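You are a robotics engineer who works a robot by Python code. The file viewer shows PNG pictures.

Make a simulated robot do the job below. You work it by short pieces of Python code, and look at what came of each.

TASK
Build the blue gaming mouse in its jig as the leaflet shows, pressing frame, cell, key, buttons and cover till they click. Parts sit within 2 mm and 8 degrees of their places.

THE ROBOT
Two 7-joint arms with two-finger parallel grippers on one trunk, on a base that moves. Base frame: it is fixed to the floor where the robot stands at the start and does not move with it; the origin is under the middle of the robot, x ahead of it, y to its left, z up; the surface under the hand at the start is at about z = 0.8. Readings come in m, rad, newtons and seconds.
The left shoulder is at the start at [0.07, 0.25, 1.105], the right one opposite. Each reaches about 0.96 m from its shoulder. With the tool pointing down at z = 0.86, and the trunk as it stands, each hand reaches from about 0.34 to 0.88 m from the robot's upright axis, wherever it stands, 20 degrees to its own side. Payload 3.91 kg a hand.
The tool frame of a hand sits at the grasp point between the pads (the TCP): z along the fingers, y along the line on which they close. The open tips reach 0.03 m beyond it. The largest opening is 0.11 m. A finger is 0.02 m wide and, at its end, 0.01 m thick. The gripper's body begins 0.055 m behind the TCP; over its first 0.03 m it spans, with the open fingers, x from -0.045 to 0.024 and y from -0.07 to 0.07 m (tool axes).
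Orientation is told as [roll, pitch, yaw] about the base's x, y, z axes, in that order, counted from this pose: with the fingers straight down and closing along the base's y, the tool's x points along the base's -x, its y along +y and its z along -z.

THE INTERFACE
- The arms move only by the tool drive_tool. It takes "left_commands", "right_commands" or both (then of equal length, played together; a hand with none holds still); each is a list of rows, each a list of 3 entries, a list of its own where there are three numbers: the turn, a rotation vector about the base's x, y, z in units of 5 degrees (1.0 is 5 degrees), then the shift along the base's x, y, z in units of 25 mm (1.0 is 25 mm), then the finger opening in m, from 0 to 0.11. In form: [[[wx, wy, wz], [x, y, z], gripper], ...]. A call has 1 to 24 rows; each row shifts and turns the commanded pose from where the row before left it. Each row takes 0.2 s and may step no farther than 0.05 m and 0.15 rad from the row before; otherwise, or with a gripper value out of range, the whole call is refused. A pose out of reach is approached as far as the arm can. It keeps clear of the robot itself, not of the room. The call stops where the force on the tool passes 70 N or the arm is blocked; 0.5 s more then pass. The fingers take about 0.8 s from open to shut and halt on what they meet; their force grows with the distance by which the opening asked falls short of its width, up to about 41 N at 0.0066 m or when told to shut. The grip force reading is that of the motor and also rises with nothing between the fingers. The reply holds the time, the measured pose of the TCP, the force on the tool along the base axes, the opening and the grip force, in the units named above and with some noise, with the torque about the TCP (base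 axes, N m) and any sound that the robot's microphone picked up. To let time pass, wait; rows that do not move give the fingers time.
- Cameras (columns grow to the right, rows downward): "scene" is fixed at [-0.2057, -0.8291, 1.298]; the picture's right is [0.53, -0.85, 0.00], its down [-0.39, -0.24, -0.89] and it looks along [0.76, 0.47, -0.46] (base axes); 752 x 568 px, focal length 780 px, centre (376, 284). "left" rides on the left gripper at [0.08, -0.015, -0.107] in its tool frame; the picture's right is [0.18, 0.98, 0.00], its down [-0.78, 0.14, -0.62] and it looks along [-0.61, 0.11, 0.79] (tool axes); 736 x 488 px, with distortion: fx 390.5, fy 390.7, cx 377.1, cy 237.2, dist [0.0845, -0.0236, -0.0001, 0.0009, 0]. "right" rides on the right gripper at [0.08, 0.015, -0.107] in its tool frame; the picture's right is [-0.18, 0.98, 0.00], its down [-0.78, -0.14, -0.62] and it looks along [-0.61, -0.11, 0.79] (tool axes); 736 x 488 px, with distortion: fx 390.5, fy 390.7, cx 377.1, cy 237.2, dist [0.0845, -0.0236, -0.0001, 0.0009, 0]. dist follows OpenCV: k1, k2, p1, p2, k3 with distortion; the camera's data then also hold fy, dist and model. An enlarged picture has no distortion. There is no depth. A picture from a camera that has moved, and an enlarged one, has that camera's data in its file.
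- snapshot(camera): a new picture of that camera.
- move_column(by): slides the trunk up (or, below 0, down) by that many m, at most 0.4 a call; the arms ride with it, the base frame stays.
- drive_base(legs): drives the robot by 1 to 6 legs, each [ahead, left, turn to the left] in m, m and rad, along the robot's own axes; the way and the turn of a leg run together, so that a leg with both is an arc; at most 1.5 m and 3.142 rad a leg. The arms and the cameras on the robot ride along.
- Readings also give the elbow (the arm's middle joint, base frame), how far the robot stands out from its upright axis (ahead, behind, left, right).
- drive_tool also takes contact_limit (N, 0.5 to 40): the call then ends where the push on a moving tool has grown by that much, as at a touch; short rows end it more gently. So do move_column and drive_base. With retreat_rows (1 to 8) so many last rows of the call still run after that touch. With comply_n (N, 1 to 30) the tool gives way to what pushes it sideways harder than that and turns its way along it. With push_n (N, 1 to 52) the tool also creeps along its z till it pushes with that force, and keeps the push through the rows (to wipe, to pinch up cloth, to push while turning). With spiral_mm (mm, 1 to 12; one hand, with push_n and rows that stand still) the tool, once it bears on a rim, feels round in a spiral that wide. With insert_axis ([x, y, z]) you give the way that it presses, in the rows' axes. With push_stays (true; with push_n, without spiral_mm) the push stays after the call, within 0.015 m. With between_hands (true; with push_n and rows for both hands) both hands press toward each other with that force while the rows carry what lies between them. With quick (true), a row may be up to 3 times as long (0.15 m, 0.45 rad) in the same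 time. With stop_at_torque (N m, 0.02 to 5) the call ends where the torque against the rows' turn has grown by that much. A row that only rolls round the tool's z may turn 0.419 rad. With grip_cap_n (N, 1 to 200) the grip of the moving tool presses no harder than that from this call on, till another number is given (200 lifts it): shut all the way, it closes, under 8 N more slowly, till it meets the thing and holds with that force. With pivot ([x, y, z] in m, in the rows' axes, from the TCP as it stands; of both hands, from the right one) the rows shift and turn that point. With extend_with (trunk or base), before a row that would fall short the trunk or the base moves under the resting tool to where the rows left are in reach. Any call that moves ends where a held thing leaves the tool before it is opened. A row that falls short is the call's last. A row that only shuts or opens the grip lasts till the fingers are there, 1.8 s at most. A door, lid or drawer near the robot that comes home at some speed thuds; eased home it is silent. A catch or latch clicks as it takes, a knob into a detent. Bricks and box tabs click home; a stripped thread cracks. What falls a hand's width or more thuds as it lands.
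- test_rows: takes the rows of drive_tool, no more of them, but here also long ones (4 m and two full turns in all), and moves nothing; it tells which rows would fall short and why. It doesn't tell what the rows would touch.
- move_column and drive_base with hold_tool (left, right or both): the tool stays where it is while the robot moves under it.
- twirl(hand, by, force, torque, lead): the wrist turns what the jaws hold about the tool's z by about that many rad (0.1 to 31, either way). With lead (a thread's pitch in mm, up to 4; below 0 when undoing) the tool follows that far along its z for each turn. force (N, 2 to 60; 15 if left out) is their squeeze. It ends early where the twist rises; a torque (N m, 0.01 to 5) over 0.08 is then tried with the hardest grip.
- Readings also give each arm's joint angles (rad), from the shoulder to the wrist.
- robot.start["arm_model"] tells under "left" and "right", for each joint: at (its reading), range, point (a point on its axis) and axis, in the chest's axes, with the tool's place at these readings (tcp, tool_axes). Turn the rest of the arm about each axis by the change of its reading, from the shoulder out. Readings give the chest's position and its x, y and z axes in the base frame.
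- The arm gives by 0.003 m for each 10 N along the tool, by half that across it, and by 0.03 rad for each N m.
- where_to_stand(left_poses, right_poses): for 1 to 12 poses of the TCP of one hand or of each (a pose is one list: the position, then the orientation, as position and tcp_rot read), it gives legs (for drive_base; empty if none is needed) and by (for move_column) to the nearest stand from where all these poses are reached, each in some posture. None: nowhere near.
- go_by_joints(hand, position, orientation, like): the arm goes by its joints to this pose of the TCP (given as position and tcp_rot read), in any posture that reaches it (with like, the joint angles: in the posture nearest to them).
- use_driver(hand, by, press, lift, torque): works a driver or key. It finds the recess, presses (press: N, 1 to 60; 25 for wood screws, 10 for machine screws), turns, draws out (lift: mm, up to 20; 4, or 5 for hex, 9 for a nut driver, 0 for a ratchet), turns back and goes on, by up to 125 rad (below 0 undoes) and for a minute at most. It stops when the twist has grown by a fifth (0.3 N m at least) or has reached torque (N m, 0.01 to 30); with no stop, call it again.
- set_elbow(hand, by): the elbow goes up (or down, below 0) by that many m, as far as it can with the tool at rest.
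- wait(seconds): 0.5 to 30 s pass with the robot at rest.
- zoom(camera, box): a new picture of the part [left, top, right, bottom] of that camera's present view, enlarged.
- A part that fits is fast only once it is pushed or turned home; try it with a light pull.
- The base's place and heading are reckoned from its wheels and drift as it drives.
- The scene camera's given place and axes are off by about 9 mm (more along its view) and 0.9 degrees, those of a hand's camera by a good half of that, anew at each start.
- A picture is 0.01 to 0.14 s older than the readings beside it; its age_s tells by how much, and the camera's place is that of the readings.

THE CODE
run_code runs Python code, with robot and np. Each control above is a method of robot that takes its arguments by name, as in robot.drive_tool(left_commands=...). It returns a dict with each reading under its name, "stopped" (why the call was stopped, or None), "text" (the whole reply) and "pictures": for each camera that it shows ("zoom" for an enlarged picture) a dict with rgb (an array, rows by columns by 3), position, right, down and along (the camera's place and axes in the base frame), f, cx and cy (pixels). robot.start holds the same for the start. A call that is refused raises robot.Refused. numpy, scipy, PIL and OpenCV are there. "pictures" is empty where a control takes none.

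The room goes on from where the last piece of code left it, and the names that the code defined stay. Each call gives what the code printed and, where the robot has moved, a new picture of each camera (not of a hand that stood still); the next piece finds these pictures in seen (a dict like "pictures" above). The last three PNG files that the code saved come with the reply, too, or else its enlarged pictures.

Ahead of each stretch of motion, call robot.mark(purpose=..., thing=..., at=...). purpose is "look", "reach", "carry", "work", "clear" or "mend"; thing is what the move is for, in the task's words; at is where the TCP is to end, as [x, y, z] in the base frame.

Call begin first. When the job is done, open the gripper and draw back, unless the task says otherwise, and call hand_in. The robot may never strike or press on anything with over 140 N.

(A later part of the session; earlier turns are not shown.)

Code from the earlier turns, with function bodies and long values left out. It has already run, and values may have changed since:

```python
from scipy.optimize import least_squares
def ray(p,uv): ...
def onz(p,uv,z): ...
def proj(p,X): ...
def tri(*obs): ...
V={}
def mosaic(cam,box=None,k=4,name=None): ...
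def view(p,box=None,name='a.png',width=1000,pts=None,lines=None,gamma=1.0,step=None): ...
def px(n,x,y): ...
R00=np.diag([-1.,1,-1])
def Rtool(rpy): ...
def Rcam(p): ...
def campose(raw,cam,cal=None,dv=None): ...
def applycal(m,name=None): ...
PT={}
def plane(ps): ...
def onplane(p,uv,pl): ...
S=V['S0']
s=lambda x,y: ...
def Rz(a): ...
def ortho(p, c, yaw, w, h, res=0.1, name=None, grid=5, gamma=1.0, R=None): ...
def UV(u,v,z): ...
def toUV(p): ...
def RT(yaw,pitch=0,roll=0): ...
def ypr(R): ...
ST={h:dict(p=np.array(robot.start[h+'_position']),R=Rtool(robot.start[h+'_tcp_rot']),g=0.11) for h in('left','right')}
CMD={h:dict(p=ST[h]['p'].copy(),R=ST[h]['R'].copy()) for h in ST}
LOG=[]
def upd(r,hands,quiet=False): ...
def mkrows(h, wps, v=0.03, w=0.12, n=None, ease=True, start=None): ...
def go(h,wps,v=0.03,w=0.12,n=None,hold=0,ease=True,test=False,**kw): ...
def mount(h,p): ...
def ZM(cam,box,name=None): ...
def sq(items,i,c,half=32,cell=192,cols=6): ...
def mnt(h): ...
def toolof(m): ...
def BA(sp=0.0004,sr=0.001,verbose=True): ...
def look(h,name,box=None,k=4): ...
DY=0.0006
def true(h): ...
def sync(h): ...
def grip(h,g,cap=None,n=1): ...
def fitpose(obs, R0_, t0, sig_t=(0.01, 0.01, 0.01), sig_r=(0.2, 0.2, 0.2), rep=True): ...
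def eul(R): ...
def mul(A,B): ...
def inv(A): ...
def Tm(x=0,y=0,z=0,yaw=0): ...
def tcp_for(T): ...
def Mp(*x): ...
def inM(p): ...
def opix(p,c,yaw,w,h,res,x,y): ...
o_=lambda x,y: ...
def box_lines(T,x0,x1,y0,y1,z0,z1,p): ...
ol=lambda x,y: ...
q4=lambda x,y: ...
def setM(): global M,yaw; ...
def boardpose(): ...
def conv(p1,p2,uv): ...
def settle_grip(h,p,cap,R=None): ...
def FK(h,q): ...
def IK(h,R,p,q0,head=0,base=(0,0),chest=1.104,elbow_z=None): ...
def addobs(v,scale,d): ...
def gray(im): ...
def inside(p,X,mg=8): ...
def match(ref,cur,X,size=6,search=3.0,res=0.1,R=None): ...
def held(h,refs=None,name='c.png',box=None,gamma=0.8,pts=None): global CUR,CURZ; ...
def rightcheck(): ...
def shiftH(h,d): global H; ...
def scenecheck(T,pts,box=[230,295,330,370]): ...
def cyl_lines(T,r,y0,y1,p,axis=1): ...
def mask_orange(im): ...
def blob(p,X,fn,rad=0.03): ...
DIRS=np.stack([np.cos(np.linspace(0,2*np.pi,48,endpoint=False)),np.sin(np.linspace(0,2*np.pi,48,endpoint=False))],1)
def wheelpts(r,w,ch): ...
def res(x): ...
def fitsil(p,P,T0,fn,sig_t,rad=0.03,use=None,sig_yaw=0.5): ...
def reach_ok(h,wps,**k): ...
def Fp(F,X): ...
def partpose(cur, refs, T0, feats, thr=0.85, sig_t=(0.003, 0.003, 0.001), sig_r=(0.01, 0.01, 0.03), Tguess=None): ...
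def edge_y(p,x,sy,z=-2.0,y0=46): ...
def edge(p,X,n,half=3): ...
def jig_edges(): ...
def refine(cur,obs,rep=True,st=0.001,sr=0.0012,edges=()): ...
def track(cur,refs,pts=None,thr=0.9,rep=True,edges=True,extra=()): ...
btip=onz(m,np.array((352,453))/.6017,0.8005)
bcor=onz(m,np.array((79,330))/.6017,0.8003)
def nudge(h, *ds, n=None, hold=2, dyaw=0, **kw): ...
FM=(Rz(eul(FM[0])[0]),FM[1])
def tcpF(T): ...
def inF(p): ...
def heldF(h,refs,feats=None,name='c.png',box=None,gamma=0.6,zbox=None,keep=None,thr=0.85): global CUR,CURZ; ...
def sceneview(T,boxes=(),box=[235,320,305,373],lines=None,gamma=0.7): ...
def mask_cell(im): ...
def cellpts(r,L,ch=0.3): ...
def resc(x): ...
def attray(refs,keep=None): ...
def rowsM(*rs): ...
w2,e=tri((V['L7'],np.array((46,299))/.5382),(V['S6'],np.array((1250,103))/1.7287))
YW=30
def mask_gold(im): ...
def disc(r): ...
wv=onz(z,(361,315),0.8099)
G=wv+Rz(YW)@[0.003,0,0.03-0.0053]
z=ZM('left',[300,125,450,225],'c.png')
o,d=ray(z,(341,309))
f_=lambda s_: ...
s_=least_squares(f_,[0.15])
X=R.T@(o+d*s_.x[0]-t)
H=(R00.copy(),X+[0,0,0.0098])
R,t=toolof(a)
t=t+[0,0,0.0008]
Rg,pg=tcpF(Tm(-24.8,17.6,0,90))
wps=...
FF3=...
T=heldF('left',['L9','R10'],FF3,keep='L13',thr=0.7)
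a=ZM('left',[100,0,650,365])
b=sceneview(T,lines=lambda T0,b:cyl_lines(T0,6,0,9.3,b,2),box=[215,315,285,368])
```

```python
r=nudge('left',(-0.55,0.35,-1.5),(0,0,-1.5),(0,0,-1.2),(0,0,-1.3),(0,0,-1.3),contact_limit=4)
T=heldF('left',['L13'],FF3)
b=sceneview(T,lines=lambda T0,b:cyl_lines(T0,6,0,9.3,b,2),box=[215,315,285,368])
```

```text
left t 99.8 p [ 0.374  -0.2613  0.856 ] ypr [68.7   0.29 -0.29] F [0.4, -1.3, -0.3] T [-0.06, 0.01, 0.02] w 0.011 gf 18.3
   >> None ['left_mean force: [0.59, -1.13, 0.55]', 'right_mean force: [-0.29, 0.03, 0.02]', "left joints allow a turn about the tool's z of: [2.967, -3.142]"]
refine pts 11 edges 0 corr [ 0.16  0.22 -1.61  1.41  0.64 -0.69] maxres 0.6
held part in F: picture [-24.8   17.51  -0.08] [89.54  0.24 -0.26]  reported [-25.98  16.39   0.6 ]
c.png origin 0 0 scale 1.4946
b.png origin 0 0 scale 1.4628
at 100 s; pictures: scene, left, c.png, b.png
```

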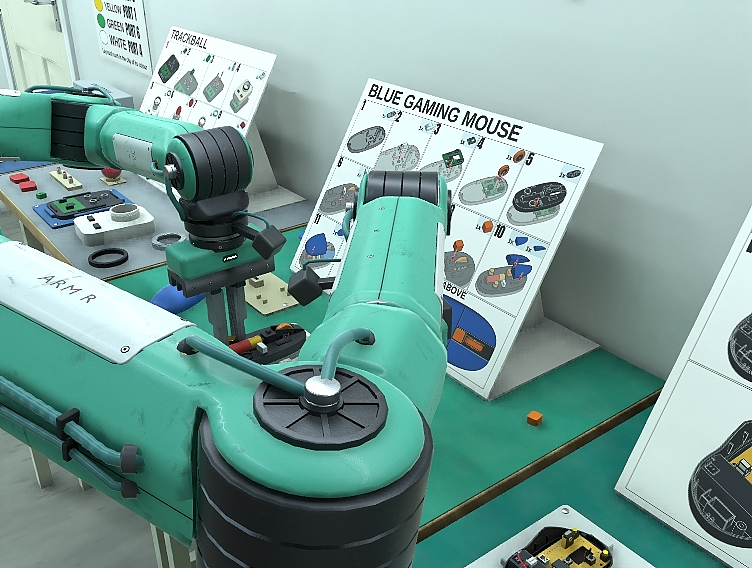

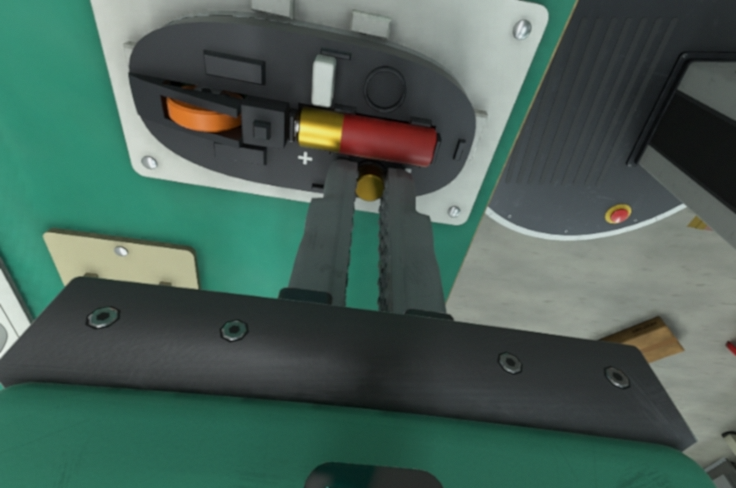

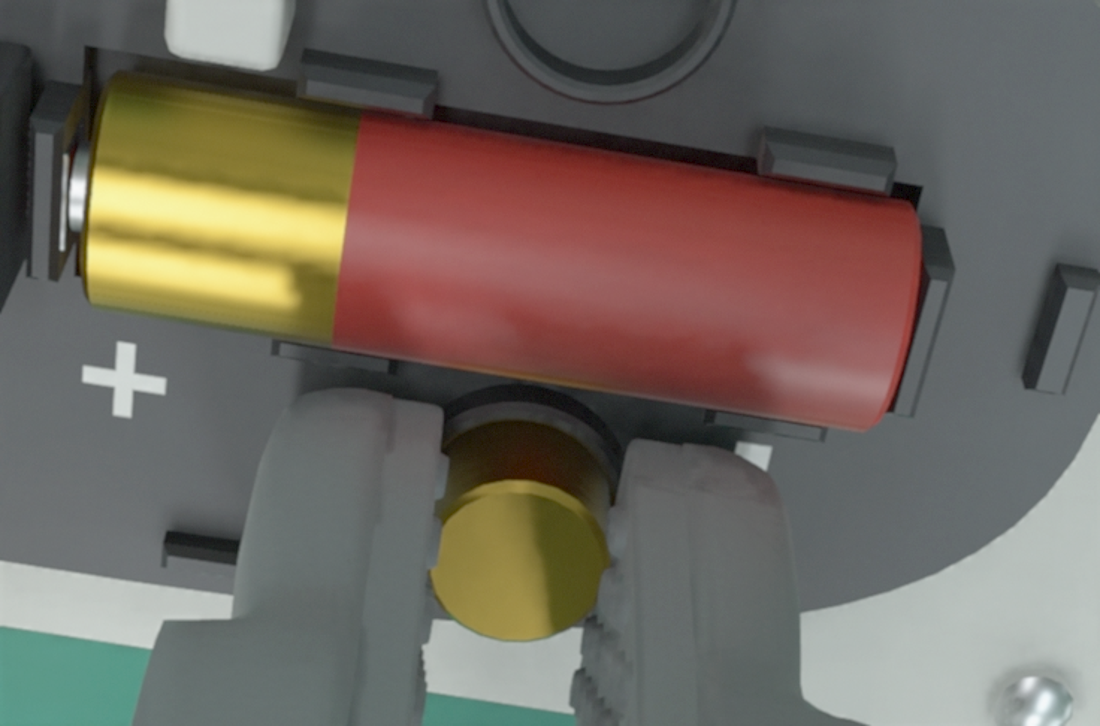

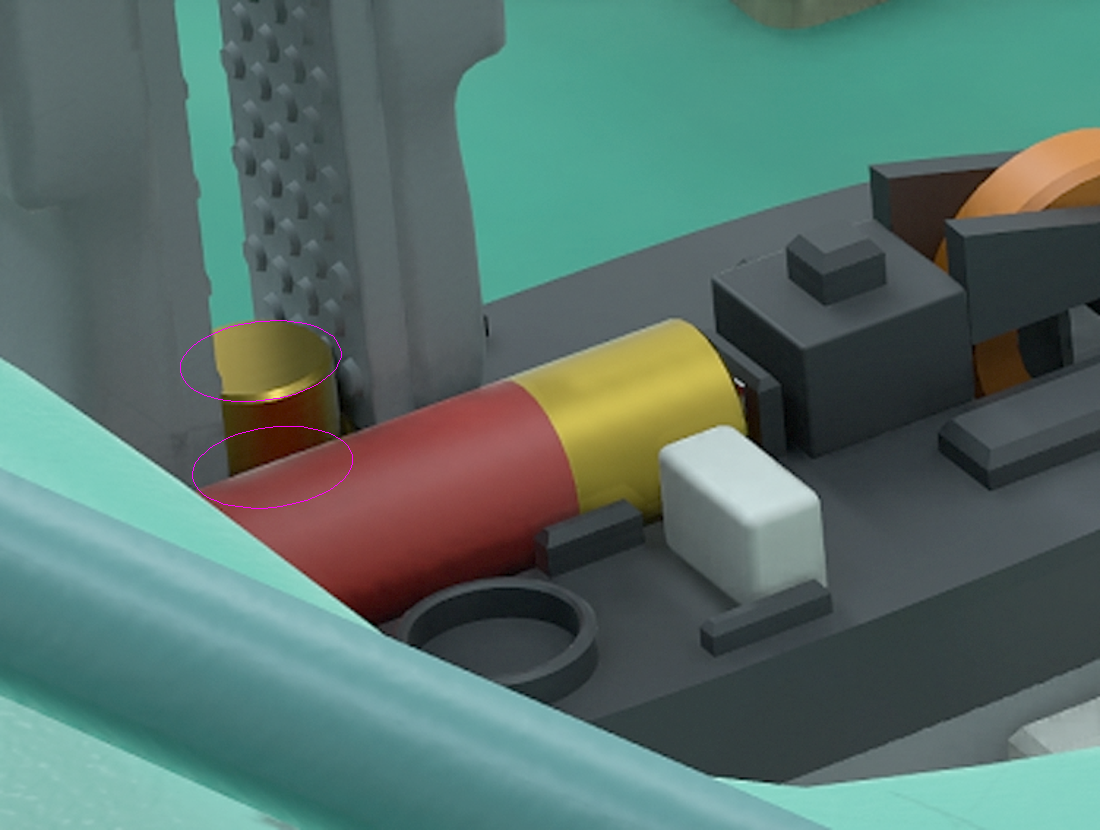

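```python
robot.mark(purpose='clear',thing='weight',at=(CMD['left']['p']+[0,0,0.02]).tolist())
grip('left',0.017)
T=heldF('left',['L13'],FF3,name=None)
m=look('left','L14',[110,0,560,230]);track(m,[],[])
view(V['R8'],[20,520,620,840],'a.png',1500,gamma=0.7)
view(S,[1040,1220,1190,1380],'b.png',1200,gamma=0.7)
qq=proj(V['R10'],(btip+bcor)/2)[0];view(V['R10'],[qq[0]-400,qq[1]-180,qq[0]+300,qq[1]+220],'c.png',1500,gamma=0.7)
```

```text
left t 100.4 p [ 0.3742 -0.2614  0.8556] ypr [68.7   0.23 -0.17] F [0.3, 0.6, -0.1] T [-0.03, 0.02, 0.03] w 0.0167 gf 0.1
   >> None ['left_mean force: [0.52, -0.06, 0.61]', 'right_mean force: [-0.14, -0.12, 0.0]', "left joints allow a turn about the tool's z of: [2.967, -3.142]"]
refine pts 10 edges 0 corr [ 0.13  0.15 -1.27  1.36  0.71 -0.93] maxres 0.5
held part in F: picture [-24.67  17.6   -0.75] [89.56  0.19 -0.21]  reported [-25.76  16.43   0.17]
L14 true [ 0.3736 -0.263   0.8574] [68.71  0.19 -0.22] true-reading [-0.6 -1.6  1.8] true-cmd [-1.4 -0.7  0.9]
refine pts 0 edges 25 corr [ 0.33 -0.07  0.31  0.74  0.9  -0.76] maxres 0.3
a.png origin 20 520 scale 2.5
b.png origin 1040 1220 scale 6.0
c.png origin 109 550 scale 2.1429
at 100 s; pictures: scene, left, a.png, b.png, c.png
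```

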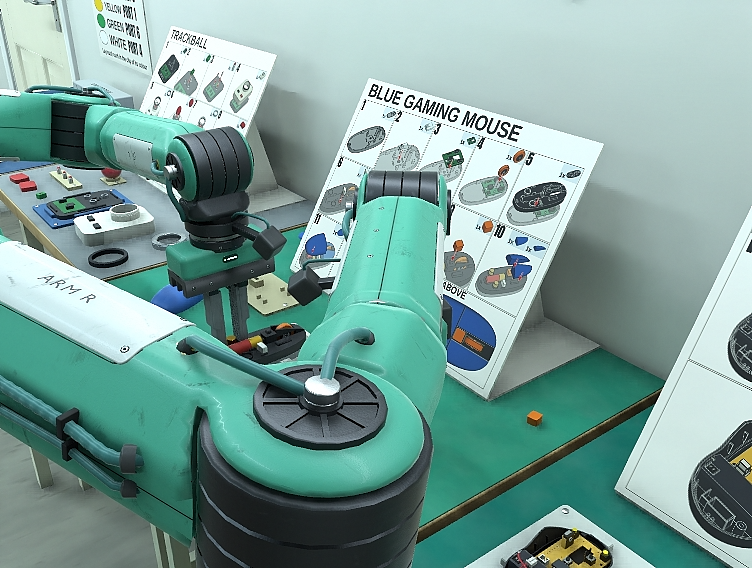

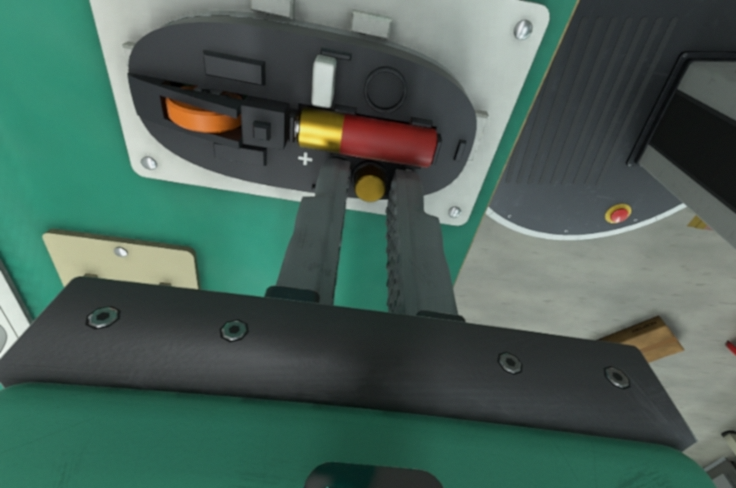

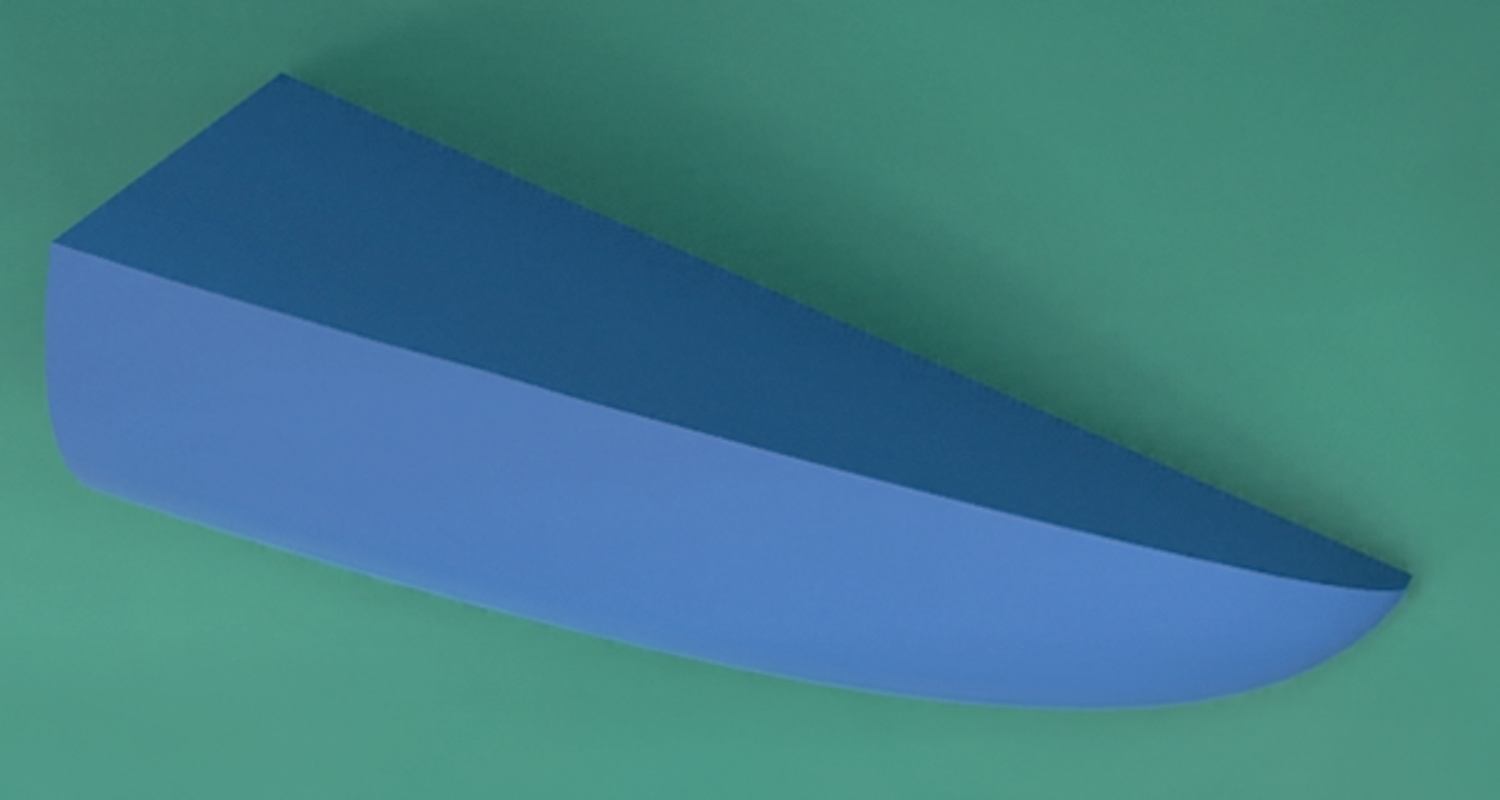

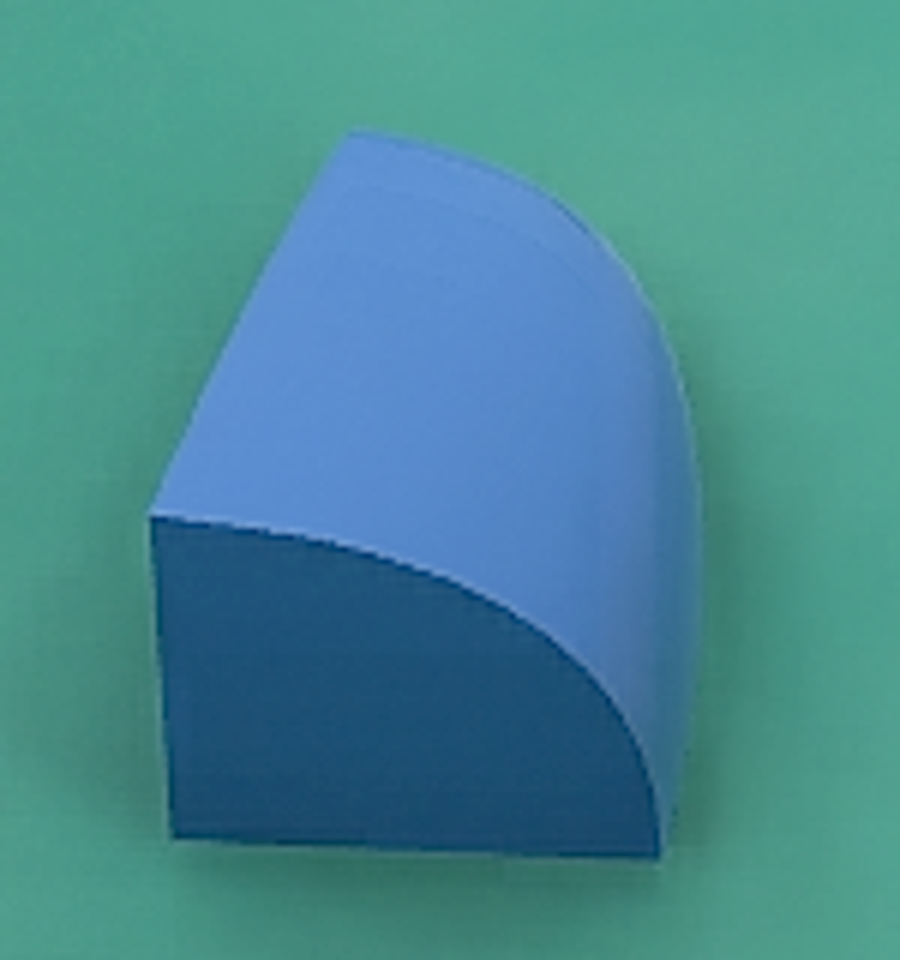

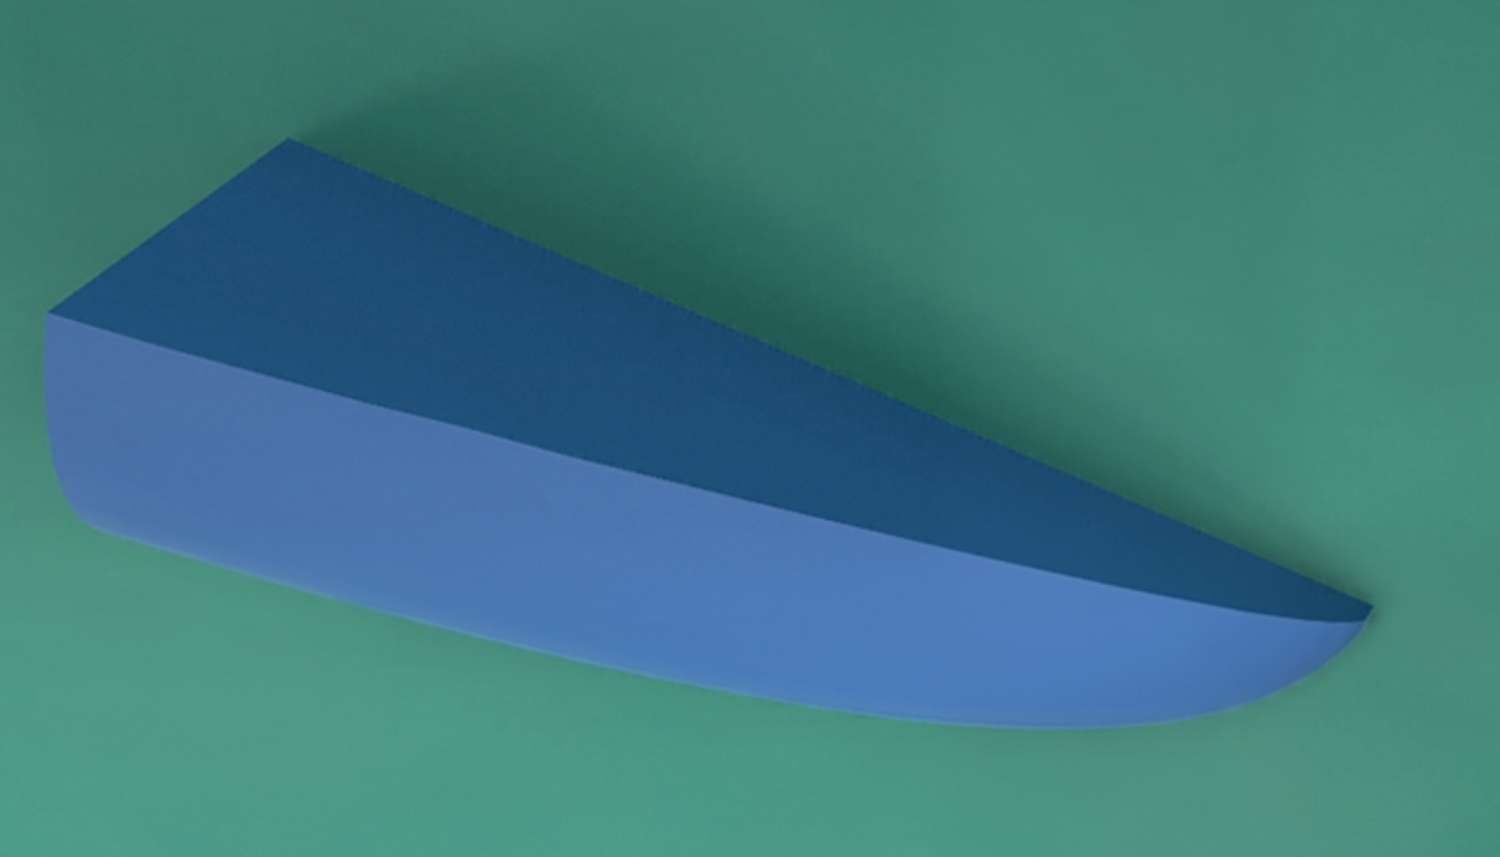

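```python
A,e=tri((V['R8'],px('a',282,73)),(S,px('b',171,838)),(V['R10'],px('c',289,138)));print(A,e)
Bt,e=tri((V['R8'],px('a',51,242)),(S,px('b',150,515)),(V['R10'],px('c',47,313)));print(Bt,e)
D=onz(V['R10'],px('c',1373,606),A[2]);print(D,onz(V['R8'],px('a',1412,576),A[2]),np.linalg.norm(D-A))
C=onz(S,px('b',661,859),A[2]);yb=np.degrees(np.arctan2(*(D-A)[[1,0]]));print(yb,Rz(yb).T@(C-A)*1000,Rz(yb).T@(Bt-A)*1000)
BR=(Rz(yb),A)
ex,ey,ez=Rz(yb).T
ortho(V['R10'],A+ex*0.03+ez*0.01,0,68,28,0.045,'a.png',grid=2,gamma=0.7,R=np.stack([ex,ez,-ey],1))
ortho(S,A-ey*0.012+ez*0.01,0,32,28,0.04,'b.png',grid=2,gamma=0.7,R=np.stack([-ey,ez,-ex],1))
# frame side profile from the scene picture (right face of tower and bridge)
fx,fy,fz=FM[0].T
ortho(V['S6'],Fp(FM,(30,-7,8)),0,76,28,0.05,'c.png',grid=2,gamma=0.6,R=np.stack([fx,fz,-fy],1))
```

```text
[ 0.3203 -0.3996  0.7997] [0.21, 0.41, 0.21]
[ 0.3203 -0.3997  0.8171] [0.22, 0.4, 0.18]
[ 0.3674 -0.3753  0.7997] [ 0.3674 -0.3753  0.7997] 0.0529660362035941
27.295085196066847 [  0.3567 -22.2671   0.    ] [-0.102  -0.0626 17.4892]
at 100 s; pictures: a.png, b.png, c.png
```

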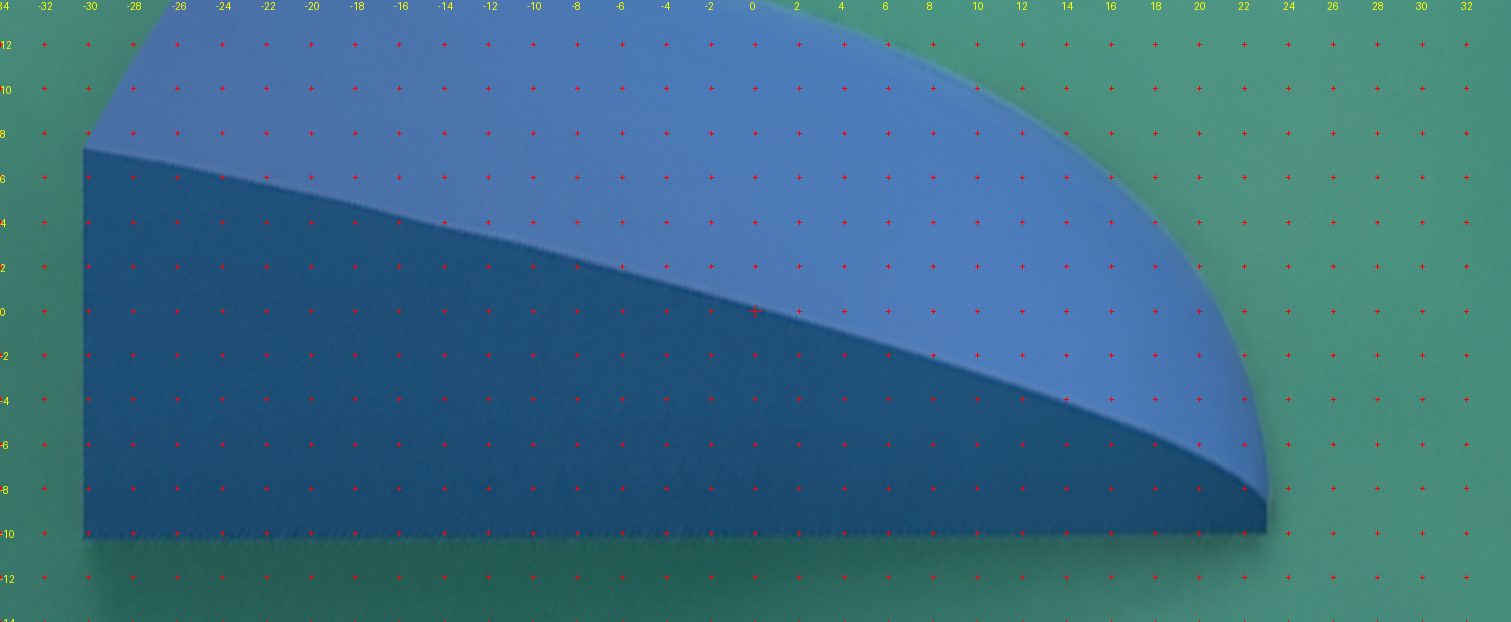

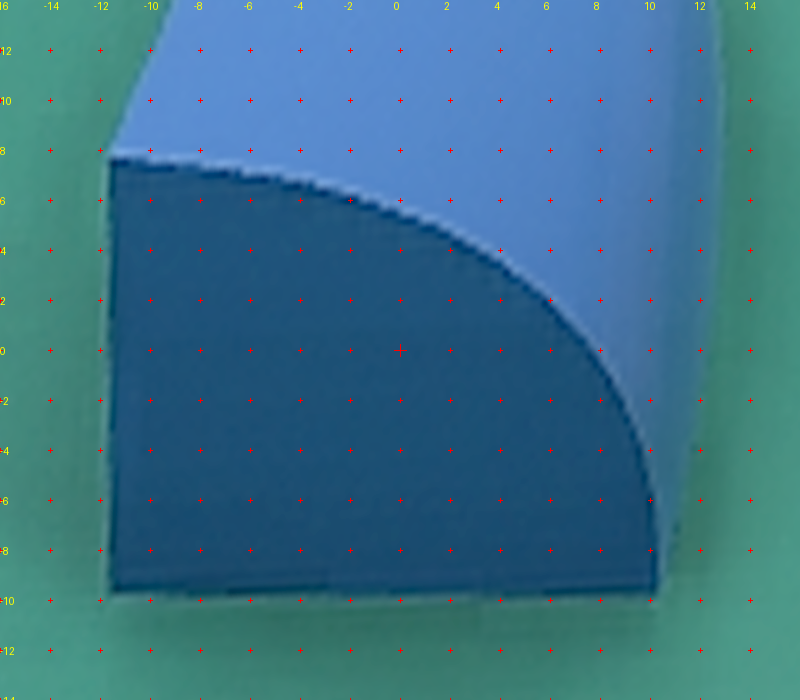

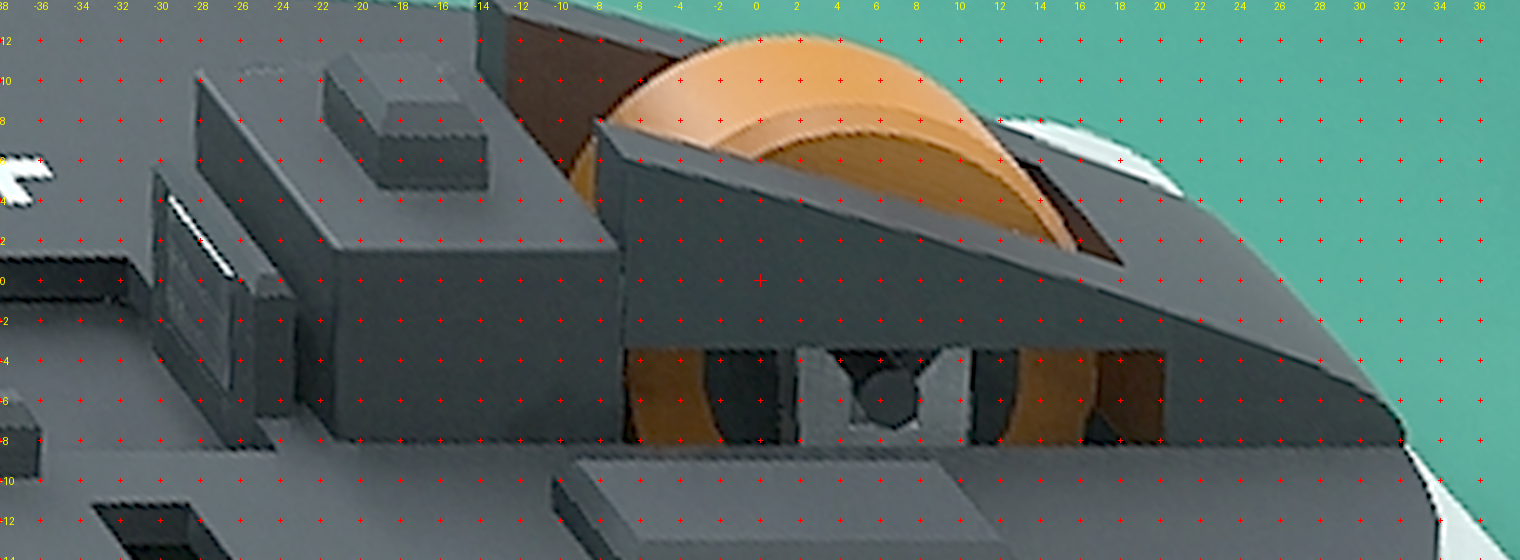

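```python
l0=lambda x,y:np.array((x,y))/.4921
view(V['L0'],[820,860,1120,1030],'a.png',1200,gamma=0.7)
print('nleaf corner',toUV(PT['lleafin']),toUV(onz(V['L0'],l0(795,464),0.80)),'table back-left',toUV(onz(V['L0'],l0(517,577),0.8)))
print('wall?',toUV(onz(V['S2'],np.array((880,555))/1.4628,0.8)))
cl=onz(V['L0'],l0(470,465),0.803);print(cl,toUV(cl))
ortho(V['L0'],np.r_[cl[:2],0.8],-21,360,360,0.4,'b.png',grid=20)
view(V['L1'],None,'c.png',1400)
```

```text
a.png origin 820 860 scale 4.0
nleaf corner [0.6214 0.3072 0.8114] [0.6201 0.2995 0.8   ] table back-left [0.7954 0.198  0.8   ]
wall? [ 0.8159 -0.4548  0.8   ]
[ 0.7194 -0.1281  0.803 ] [0.7175 0.1383 0.803 ]
c.png origin 0 0 scale 0.4924
at 100 s; pictures: a.png, b.png, c.png
```

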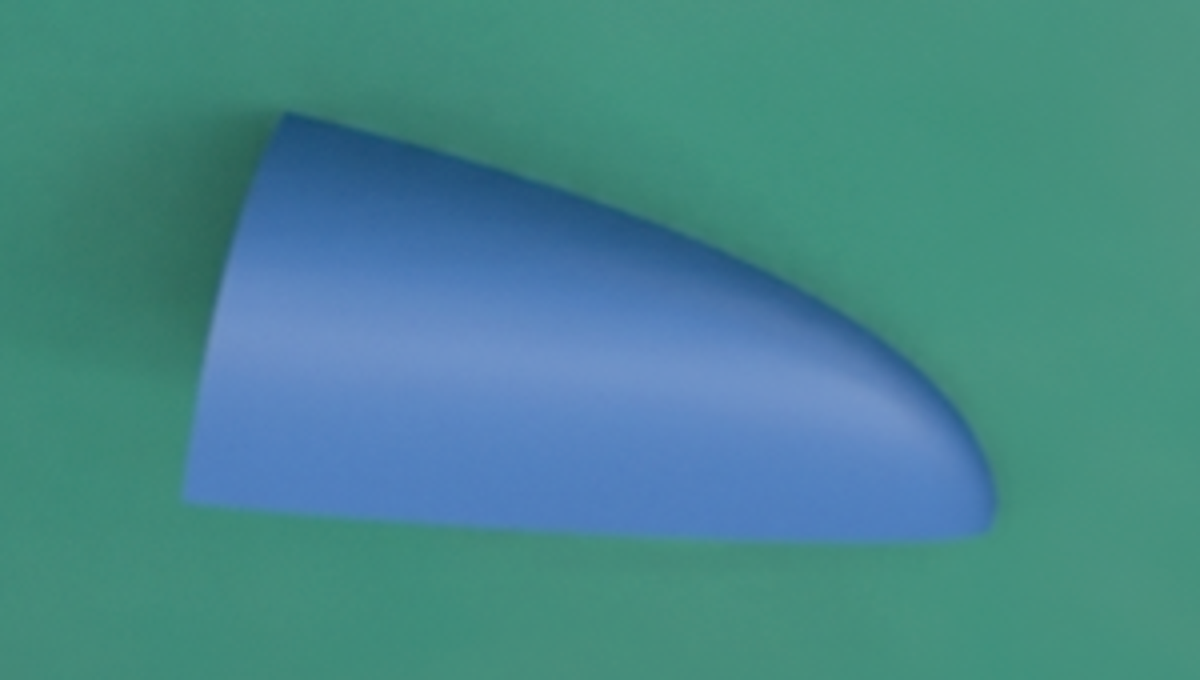

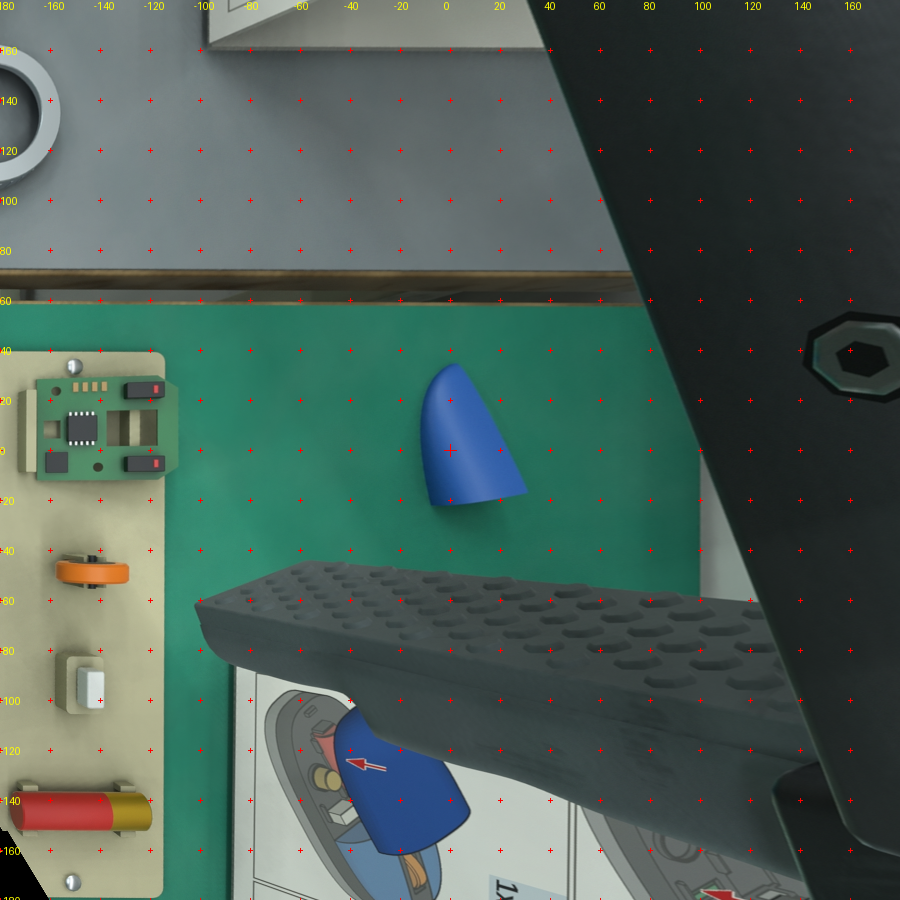

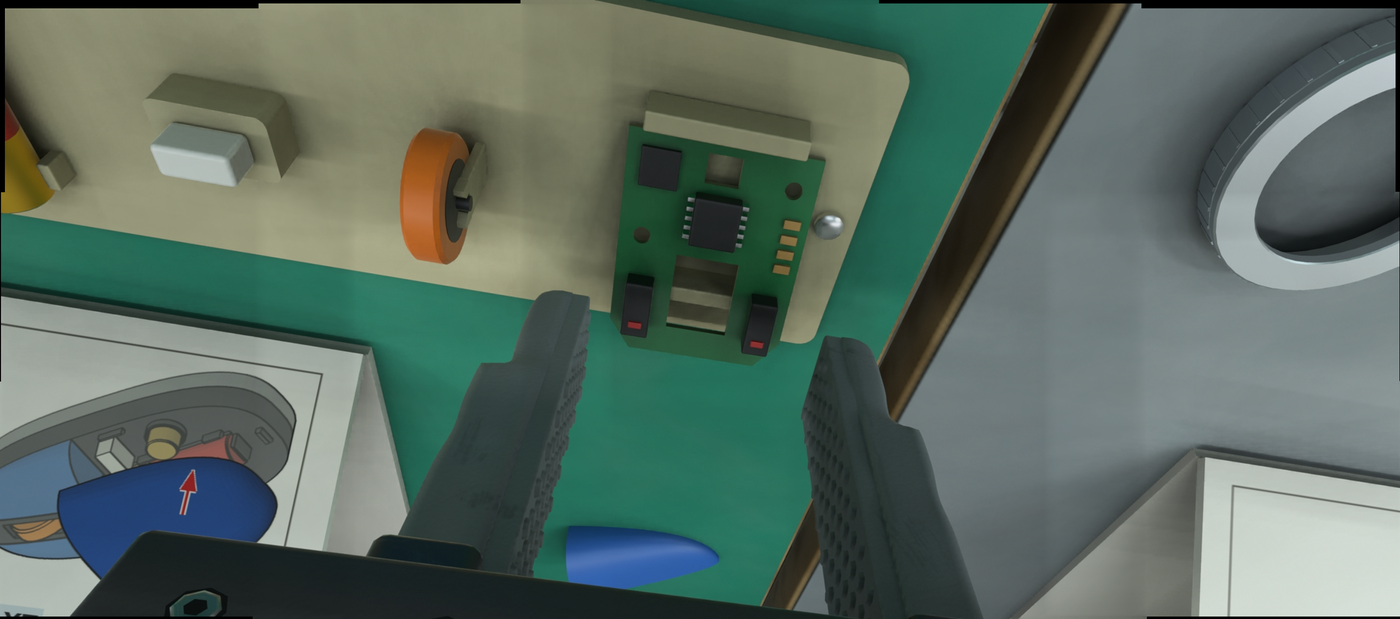

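```python
Cl=onz(V['L0'],px('a',287,112),0.80);Btl=onz(V['L0'],px('a',181,501),0.8175);print(toUV(Cl),toUV(Btl),np.linalg.norm((Cl-Btl)[:2]),np.degrees(np.arctan2(*(Cl-Btl)[[1,0]]))-90)
t=CMD['left']['p'];W=UV(0.41,0.11,1.0)
wps=[(t+[0,0,0.014],None,None,0.01),(t+UV(0,0.02,0.04),RT(62),0.02,0.025),(W,RT(-25),0.076)]
reach_ok('left',wps,v=0.04,w=0.13)
robot.mark(purpose='clear',thing='weight',at=W.tolist())
r=go('left',wps,v=0.04,w=0.13)
YW=-78;w1=PT['w1'];G=w1+Rz(YW)@[0.003,0,0.03-0.0048]
R,t=sync('right')
wps=[(G+UV(-0.012,-0.015,0.025),RT(YW),0.024),(G+[0,0,0.012],None,None,0.015),(G+[0,0,0.0005],None,None,0.008)]
reach_ok('right',wps)
robot.mark(purpose='reach',thing='weight',at=G.tolist())
r=go('right',wps,v=0.035,w=0.13,hold=2)
z=ZM('right',[300,125,450,225],'c.png');R,t=toolof(z);CMD['right']=dict(p=t,R=R);print('rep err',Rz(YW).T@(t-G)*1000,'reading',Rz(YW).T@(ST['right']['p']-G)*1000)
m=look('left','L15',[0,0,420,260]);track(m,[],[]);view(m,None,'a.png',1400,gamma=0.8)
```

```text
[0.7099 0.1162 0.8   ] [0.7313 0.121  0.8175] 0.021982004150474514 81.70414102160487
left t 104.4 p [ 0.4204 -0.0445  1.0006] ypr [-24.69   0.06  -0.23] F [0.0, 0.3, 0.4] T [0.03, -0.02, -0.05] w 0.0771 gf 0.0
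   >> None ["left joints allow a turn about the tool's z of: [1.222, -5.411]"]
right t 106.8 p [ 0.4579 -0.4255  0.8381] ypr [-77.69   0.17  -0.17] F [-0.6, 0.9, -0.6] T [0.04, 0.0, -0.01] w 0.0231 gf 0.1
   >> None ['left_mean force: [0.27, -0.29, -0.32]', 'right_mean force: [-0.44, -0.04, -0.1]', "right joints allow a turn about the tool's z of: [4.189, -1.745]"]
rep err [-0.5331  1.1567  2.7217] reading [-2.2819  2.381   3.0258]
L15 true [ 0.4207 -0.0437  1.0012] [-24.65  -0.09  -0.27] true-reading [0.2 0.6 0.8] true-cmd [-1.5  0.6  1.2]
refine pts 0 edges 30 corr [ 1.68  0.28  1.21  0.56 -1.05 -1.61] maxres 0.6
a.png origin 0 0 scale 0.8594
at 107 s; pictures: scene, right, left, c.png, a.png
```

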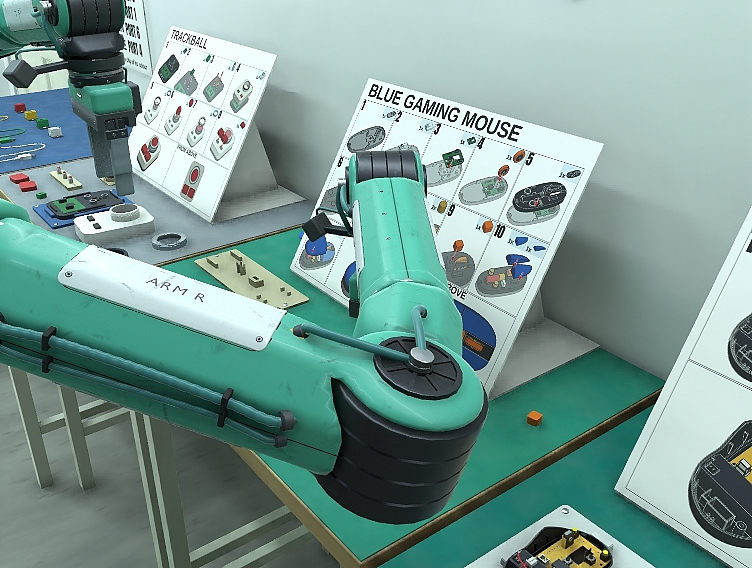

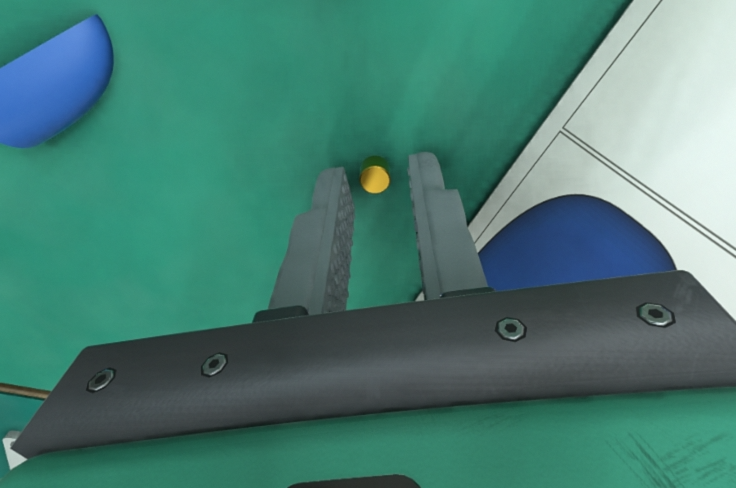

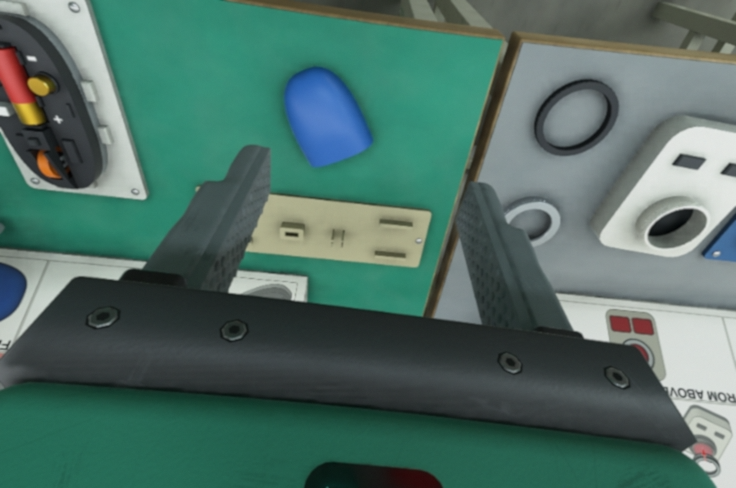

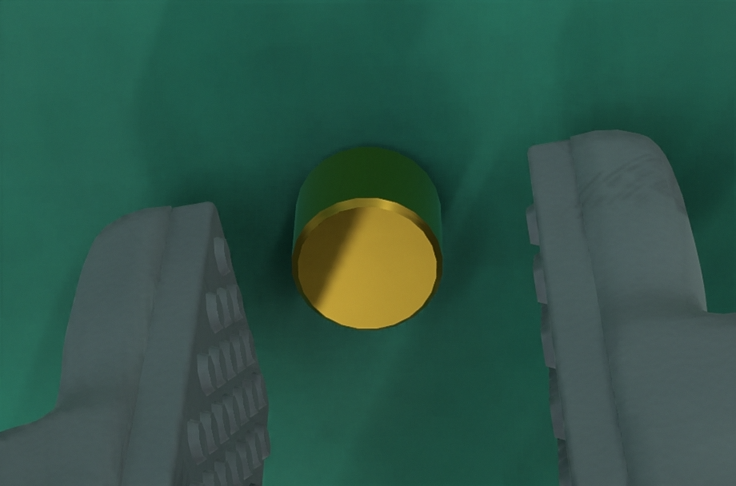

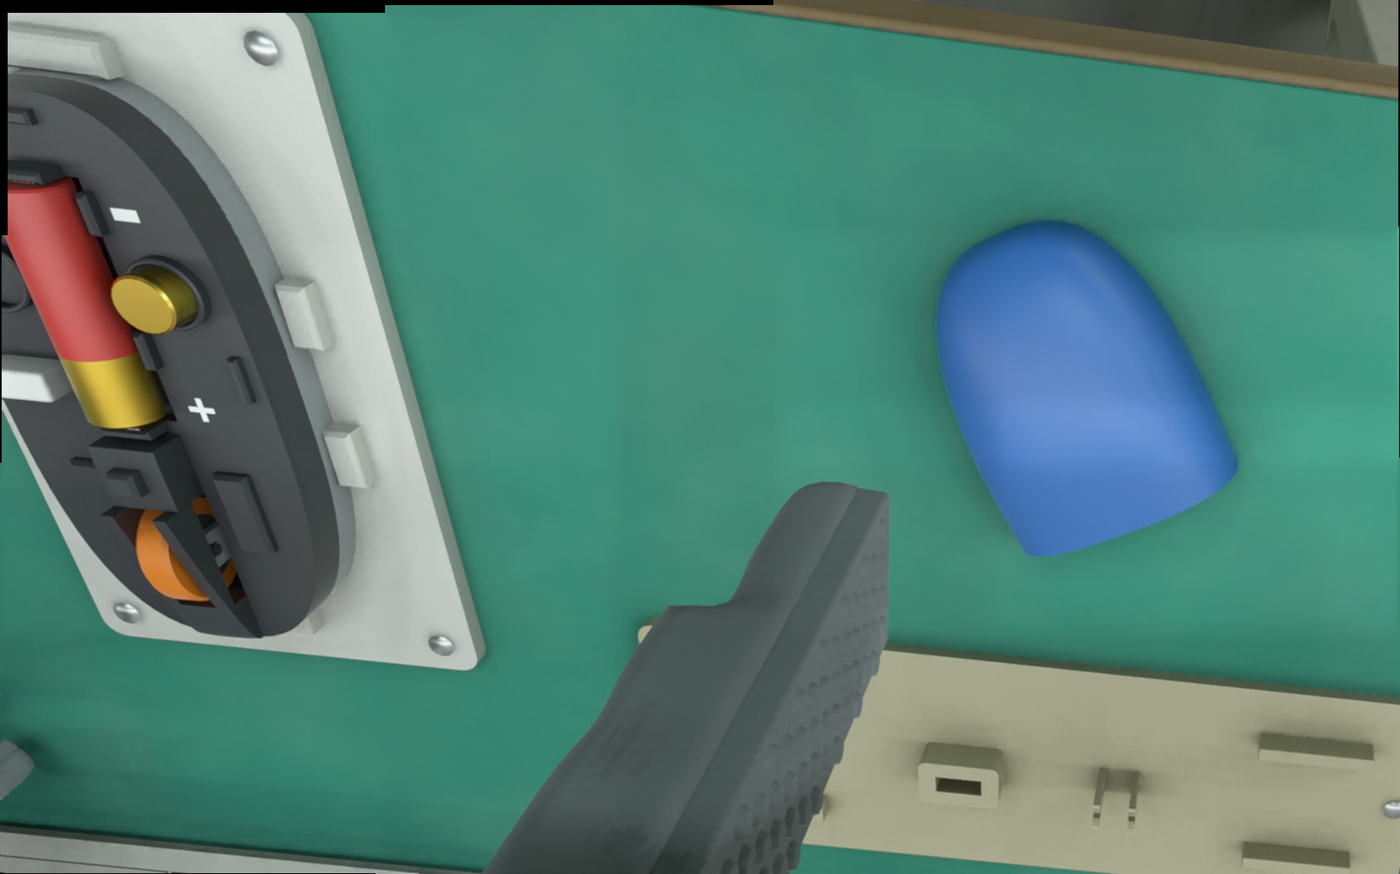

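```python
wv=onz(z,(368,269),0.8099);print(R.T@(wv-t)*1000)
G=wv+Rz(YW)@[0.003,0,0.03-0.0038]
settle_grip('right',G,12)
z=ZM('right',[300,125,450,225],'a.png');R,t=toolof(z);print(t,ST['right']['p'])
assert 0.0095<LOG[-1]['right_gripper_width']<0.0125
zz=(t[2]+ST['right']['p'][2])/2
c_=blob(z,wv,mask_gold,0.012);q0=proj(z,t+R@[0.003,0,zz-0.8099])[0];print(c_.min(0),c_.max(0),q0)
Ws=fitsil(z,disc(5.5),(np.eye(3),t+R@[0.003,0,zz-0.8099]),mask_gold,np.array([2,2,0.05]),rad=0.012,use=DIRS[:,1]>0.5)
X=R.T@(Ws[1]-t);print(X*1000);X[1]=0;H=(R00.copy(),X+[0,0,0.0098])
Rg,pg=tcpF(Tm(-25.2,-17.8,0,-90));print(pg,ypr(Rg))
wps=[(t+[0,0,0.012],None,None,0.012),(t+UV(-0.015,0.012,0.04),RT(-84),None,0.022),(pg+UV(0.008,-0.016,0.02),Rg,None),(pg+[0,0,0.012],None,None,0.016),(pg+[0,0,0.0055],None,None,0.007)]
reach_ok('right',wps+[(pg,None,None)])
robot.mark(purpose='carry',thing='weight',at=pg.tolist())
r=go('right',wps,v=0.035,w=0.13,hold=2)
a=ZM('right',[100,0,650,365]);track(a,[],[]);print('by jig edges',mul(inv(FM),mul(toolof(a),H))[1]*1000)
ortho(a,FM[1],0,140,80,0.1,'b.png',gamma=0.6,R=FM[0])
T=heldF('right',['L13','L9','R10'],FF3,keep='R11',thr=0.75)
```

```text
[ 2.6272 -1.4413 27.9026]
right t 108.5 p [ 0.4565 -0.4284  0.8359] ypr [-77.69  -0.11  -0.11] F [-0.5, -0.5, 0.4] T [0.0, 0.03, 0.02] w 0.0108 gf 13.5
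   >> None ["right joints allow a turn about the tool's z of: [4.189, -1.745]"]
err (tool-ish axes) [ 0.717  -0.1047 -0.0253] [-77.7597  -0.2373  -0.1728]
[ 0.4557 -0.4289  0.8361] [ 0.4565 -0.4284  0.8359]
[313.5 196.5] [452.5 328.5] [385.1683 273.4561]
sil shift [-0.13  0.37  0.   -0.  ] res 0.26
[ 3.39   -0.0526 26.0869]
[ 0.3598 -0.3012  0.8599] [-110.92    0.      0.  ]
right t 111.0 p [ 0.3611 -0.3011  0.8648] ypr [-110.64    0.23    0.  ] F [-0.2, 0.3, -0.2] T [-0.01, 0.01, 0.02] w 0.0108 gf 14.1
   >> None ['left_mean force: [0.05, -0.2, 0.34]', 'right_mean force: [0.09, -0.11, 0.4]', "right joints allow a turn about the tool's z of: [3.142, -2.793]"]
refine pts 0 edges 28 corr [0.23 0.4  1.62 1.39 0.22 0.36] maxres 0.8
by jig edges [-24.0551 -17.8308   5.3421]
refine pts 3 edges 0 corr [-0.09 -0.2   0.09  2.   -0.21  0.58] maxres 2.5
held part in F: picture [-23.35 -18.01   5.55] [-89.93   0.16   0.03]  reported [-25.33 -18.52   4.98]
c.png origin 0 0 scale 1.4946
at 111 s; pictures: scene, right, a.png, b.png, c.png
```

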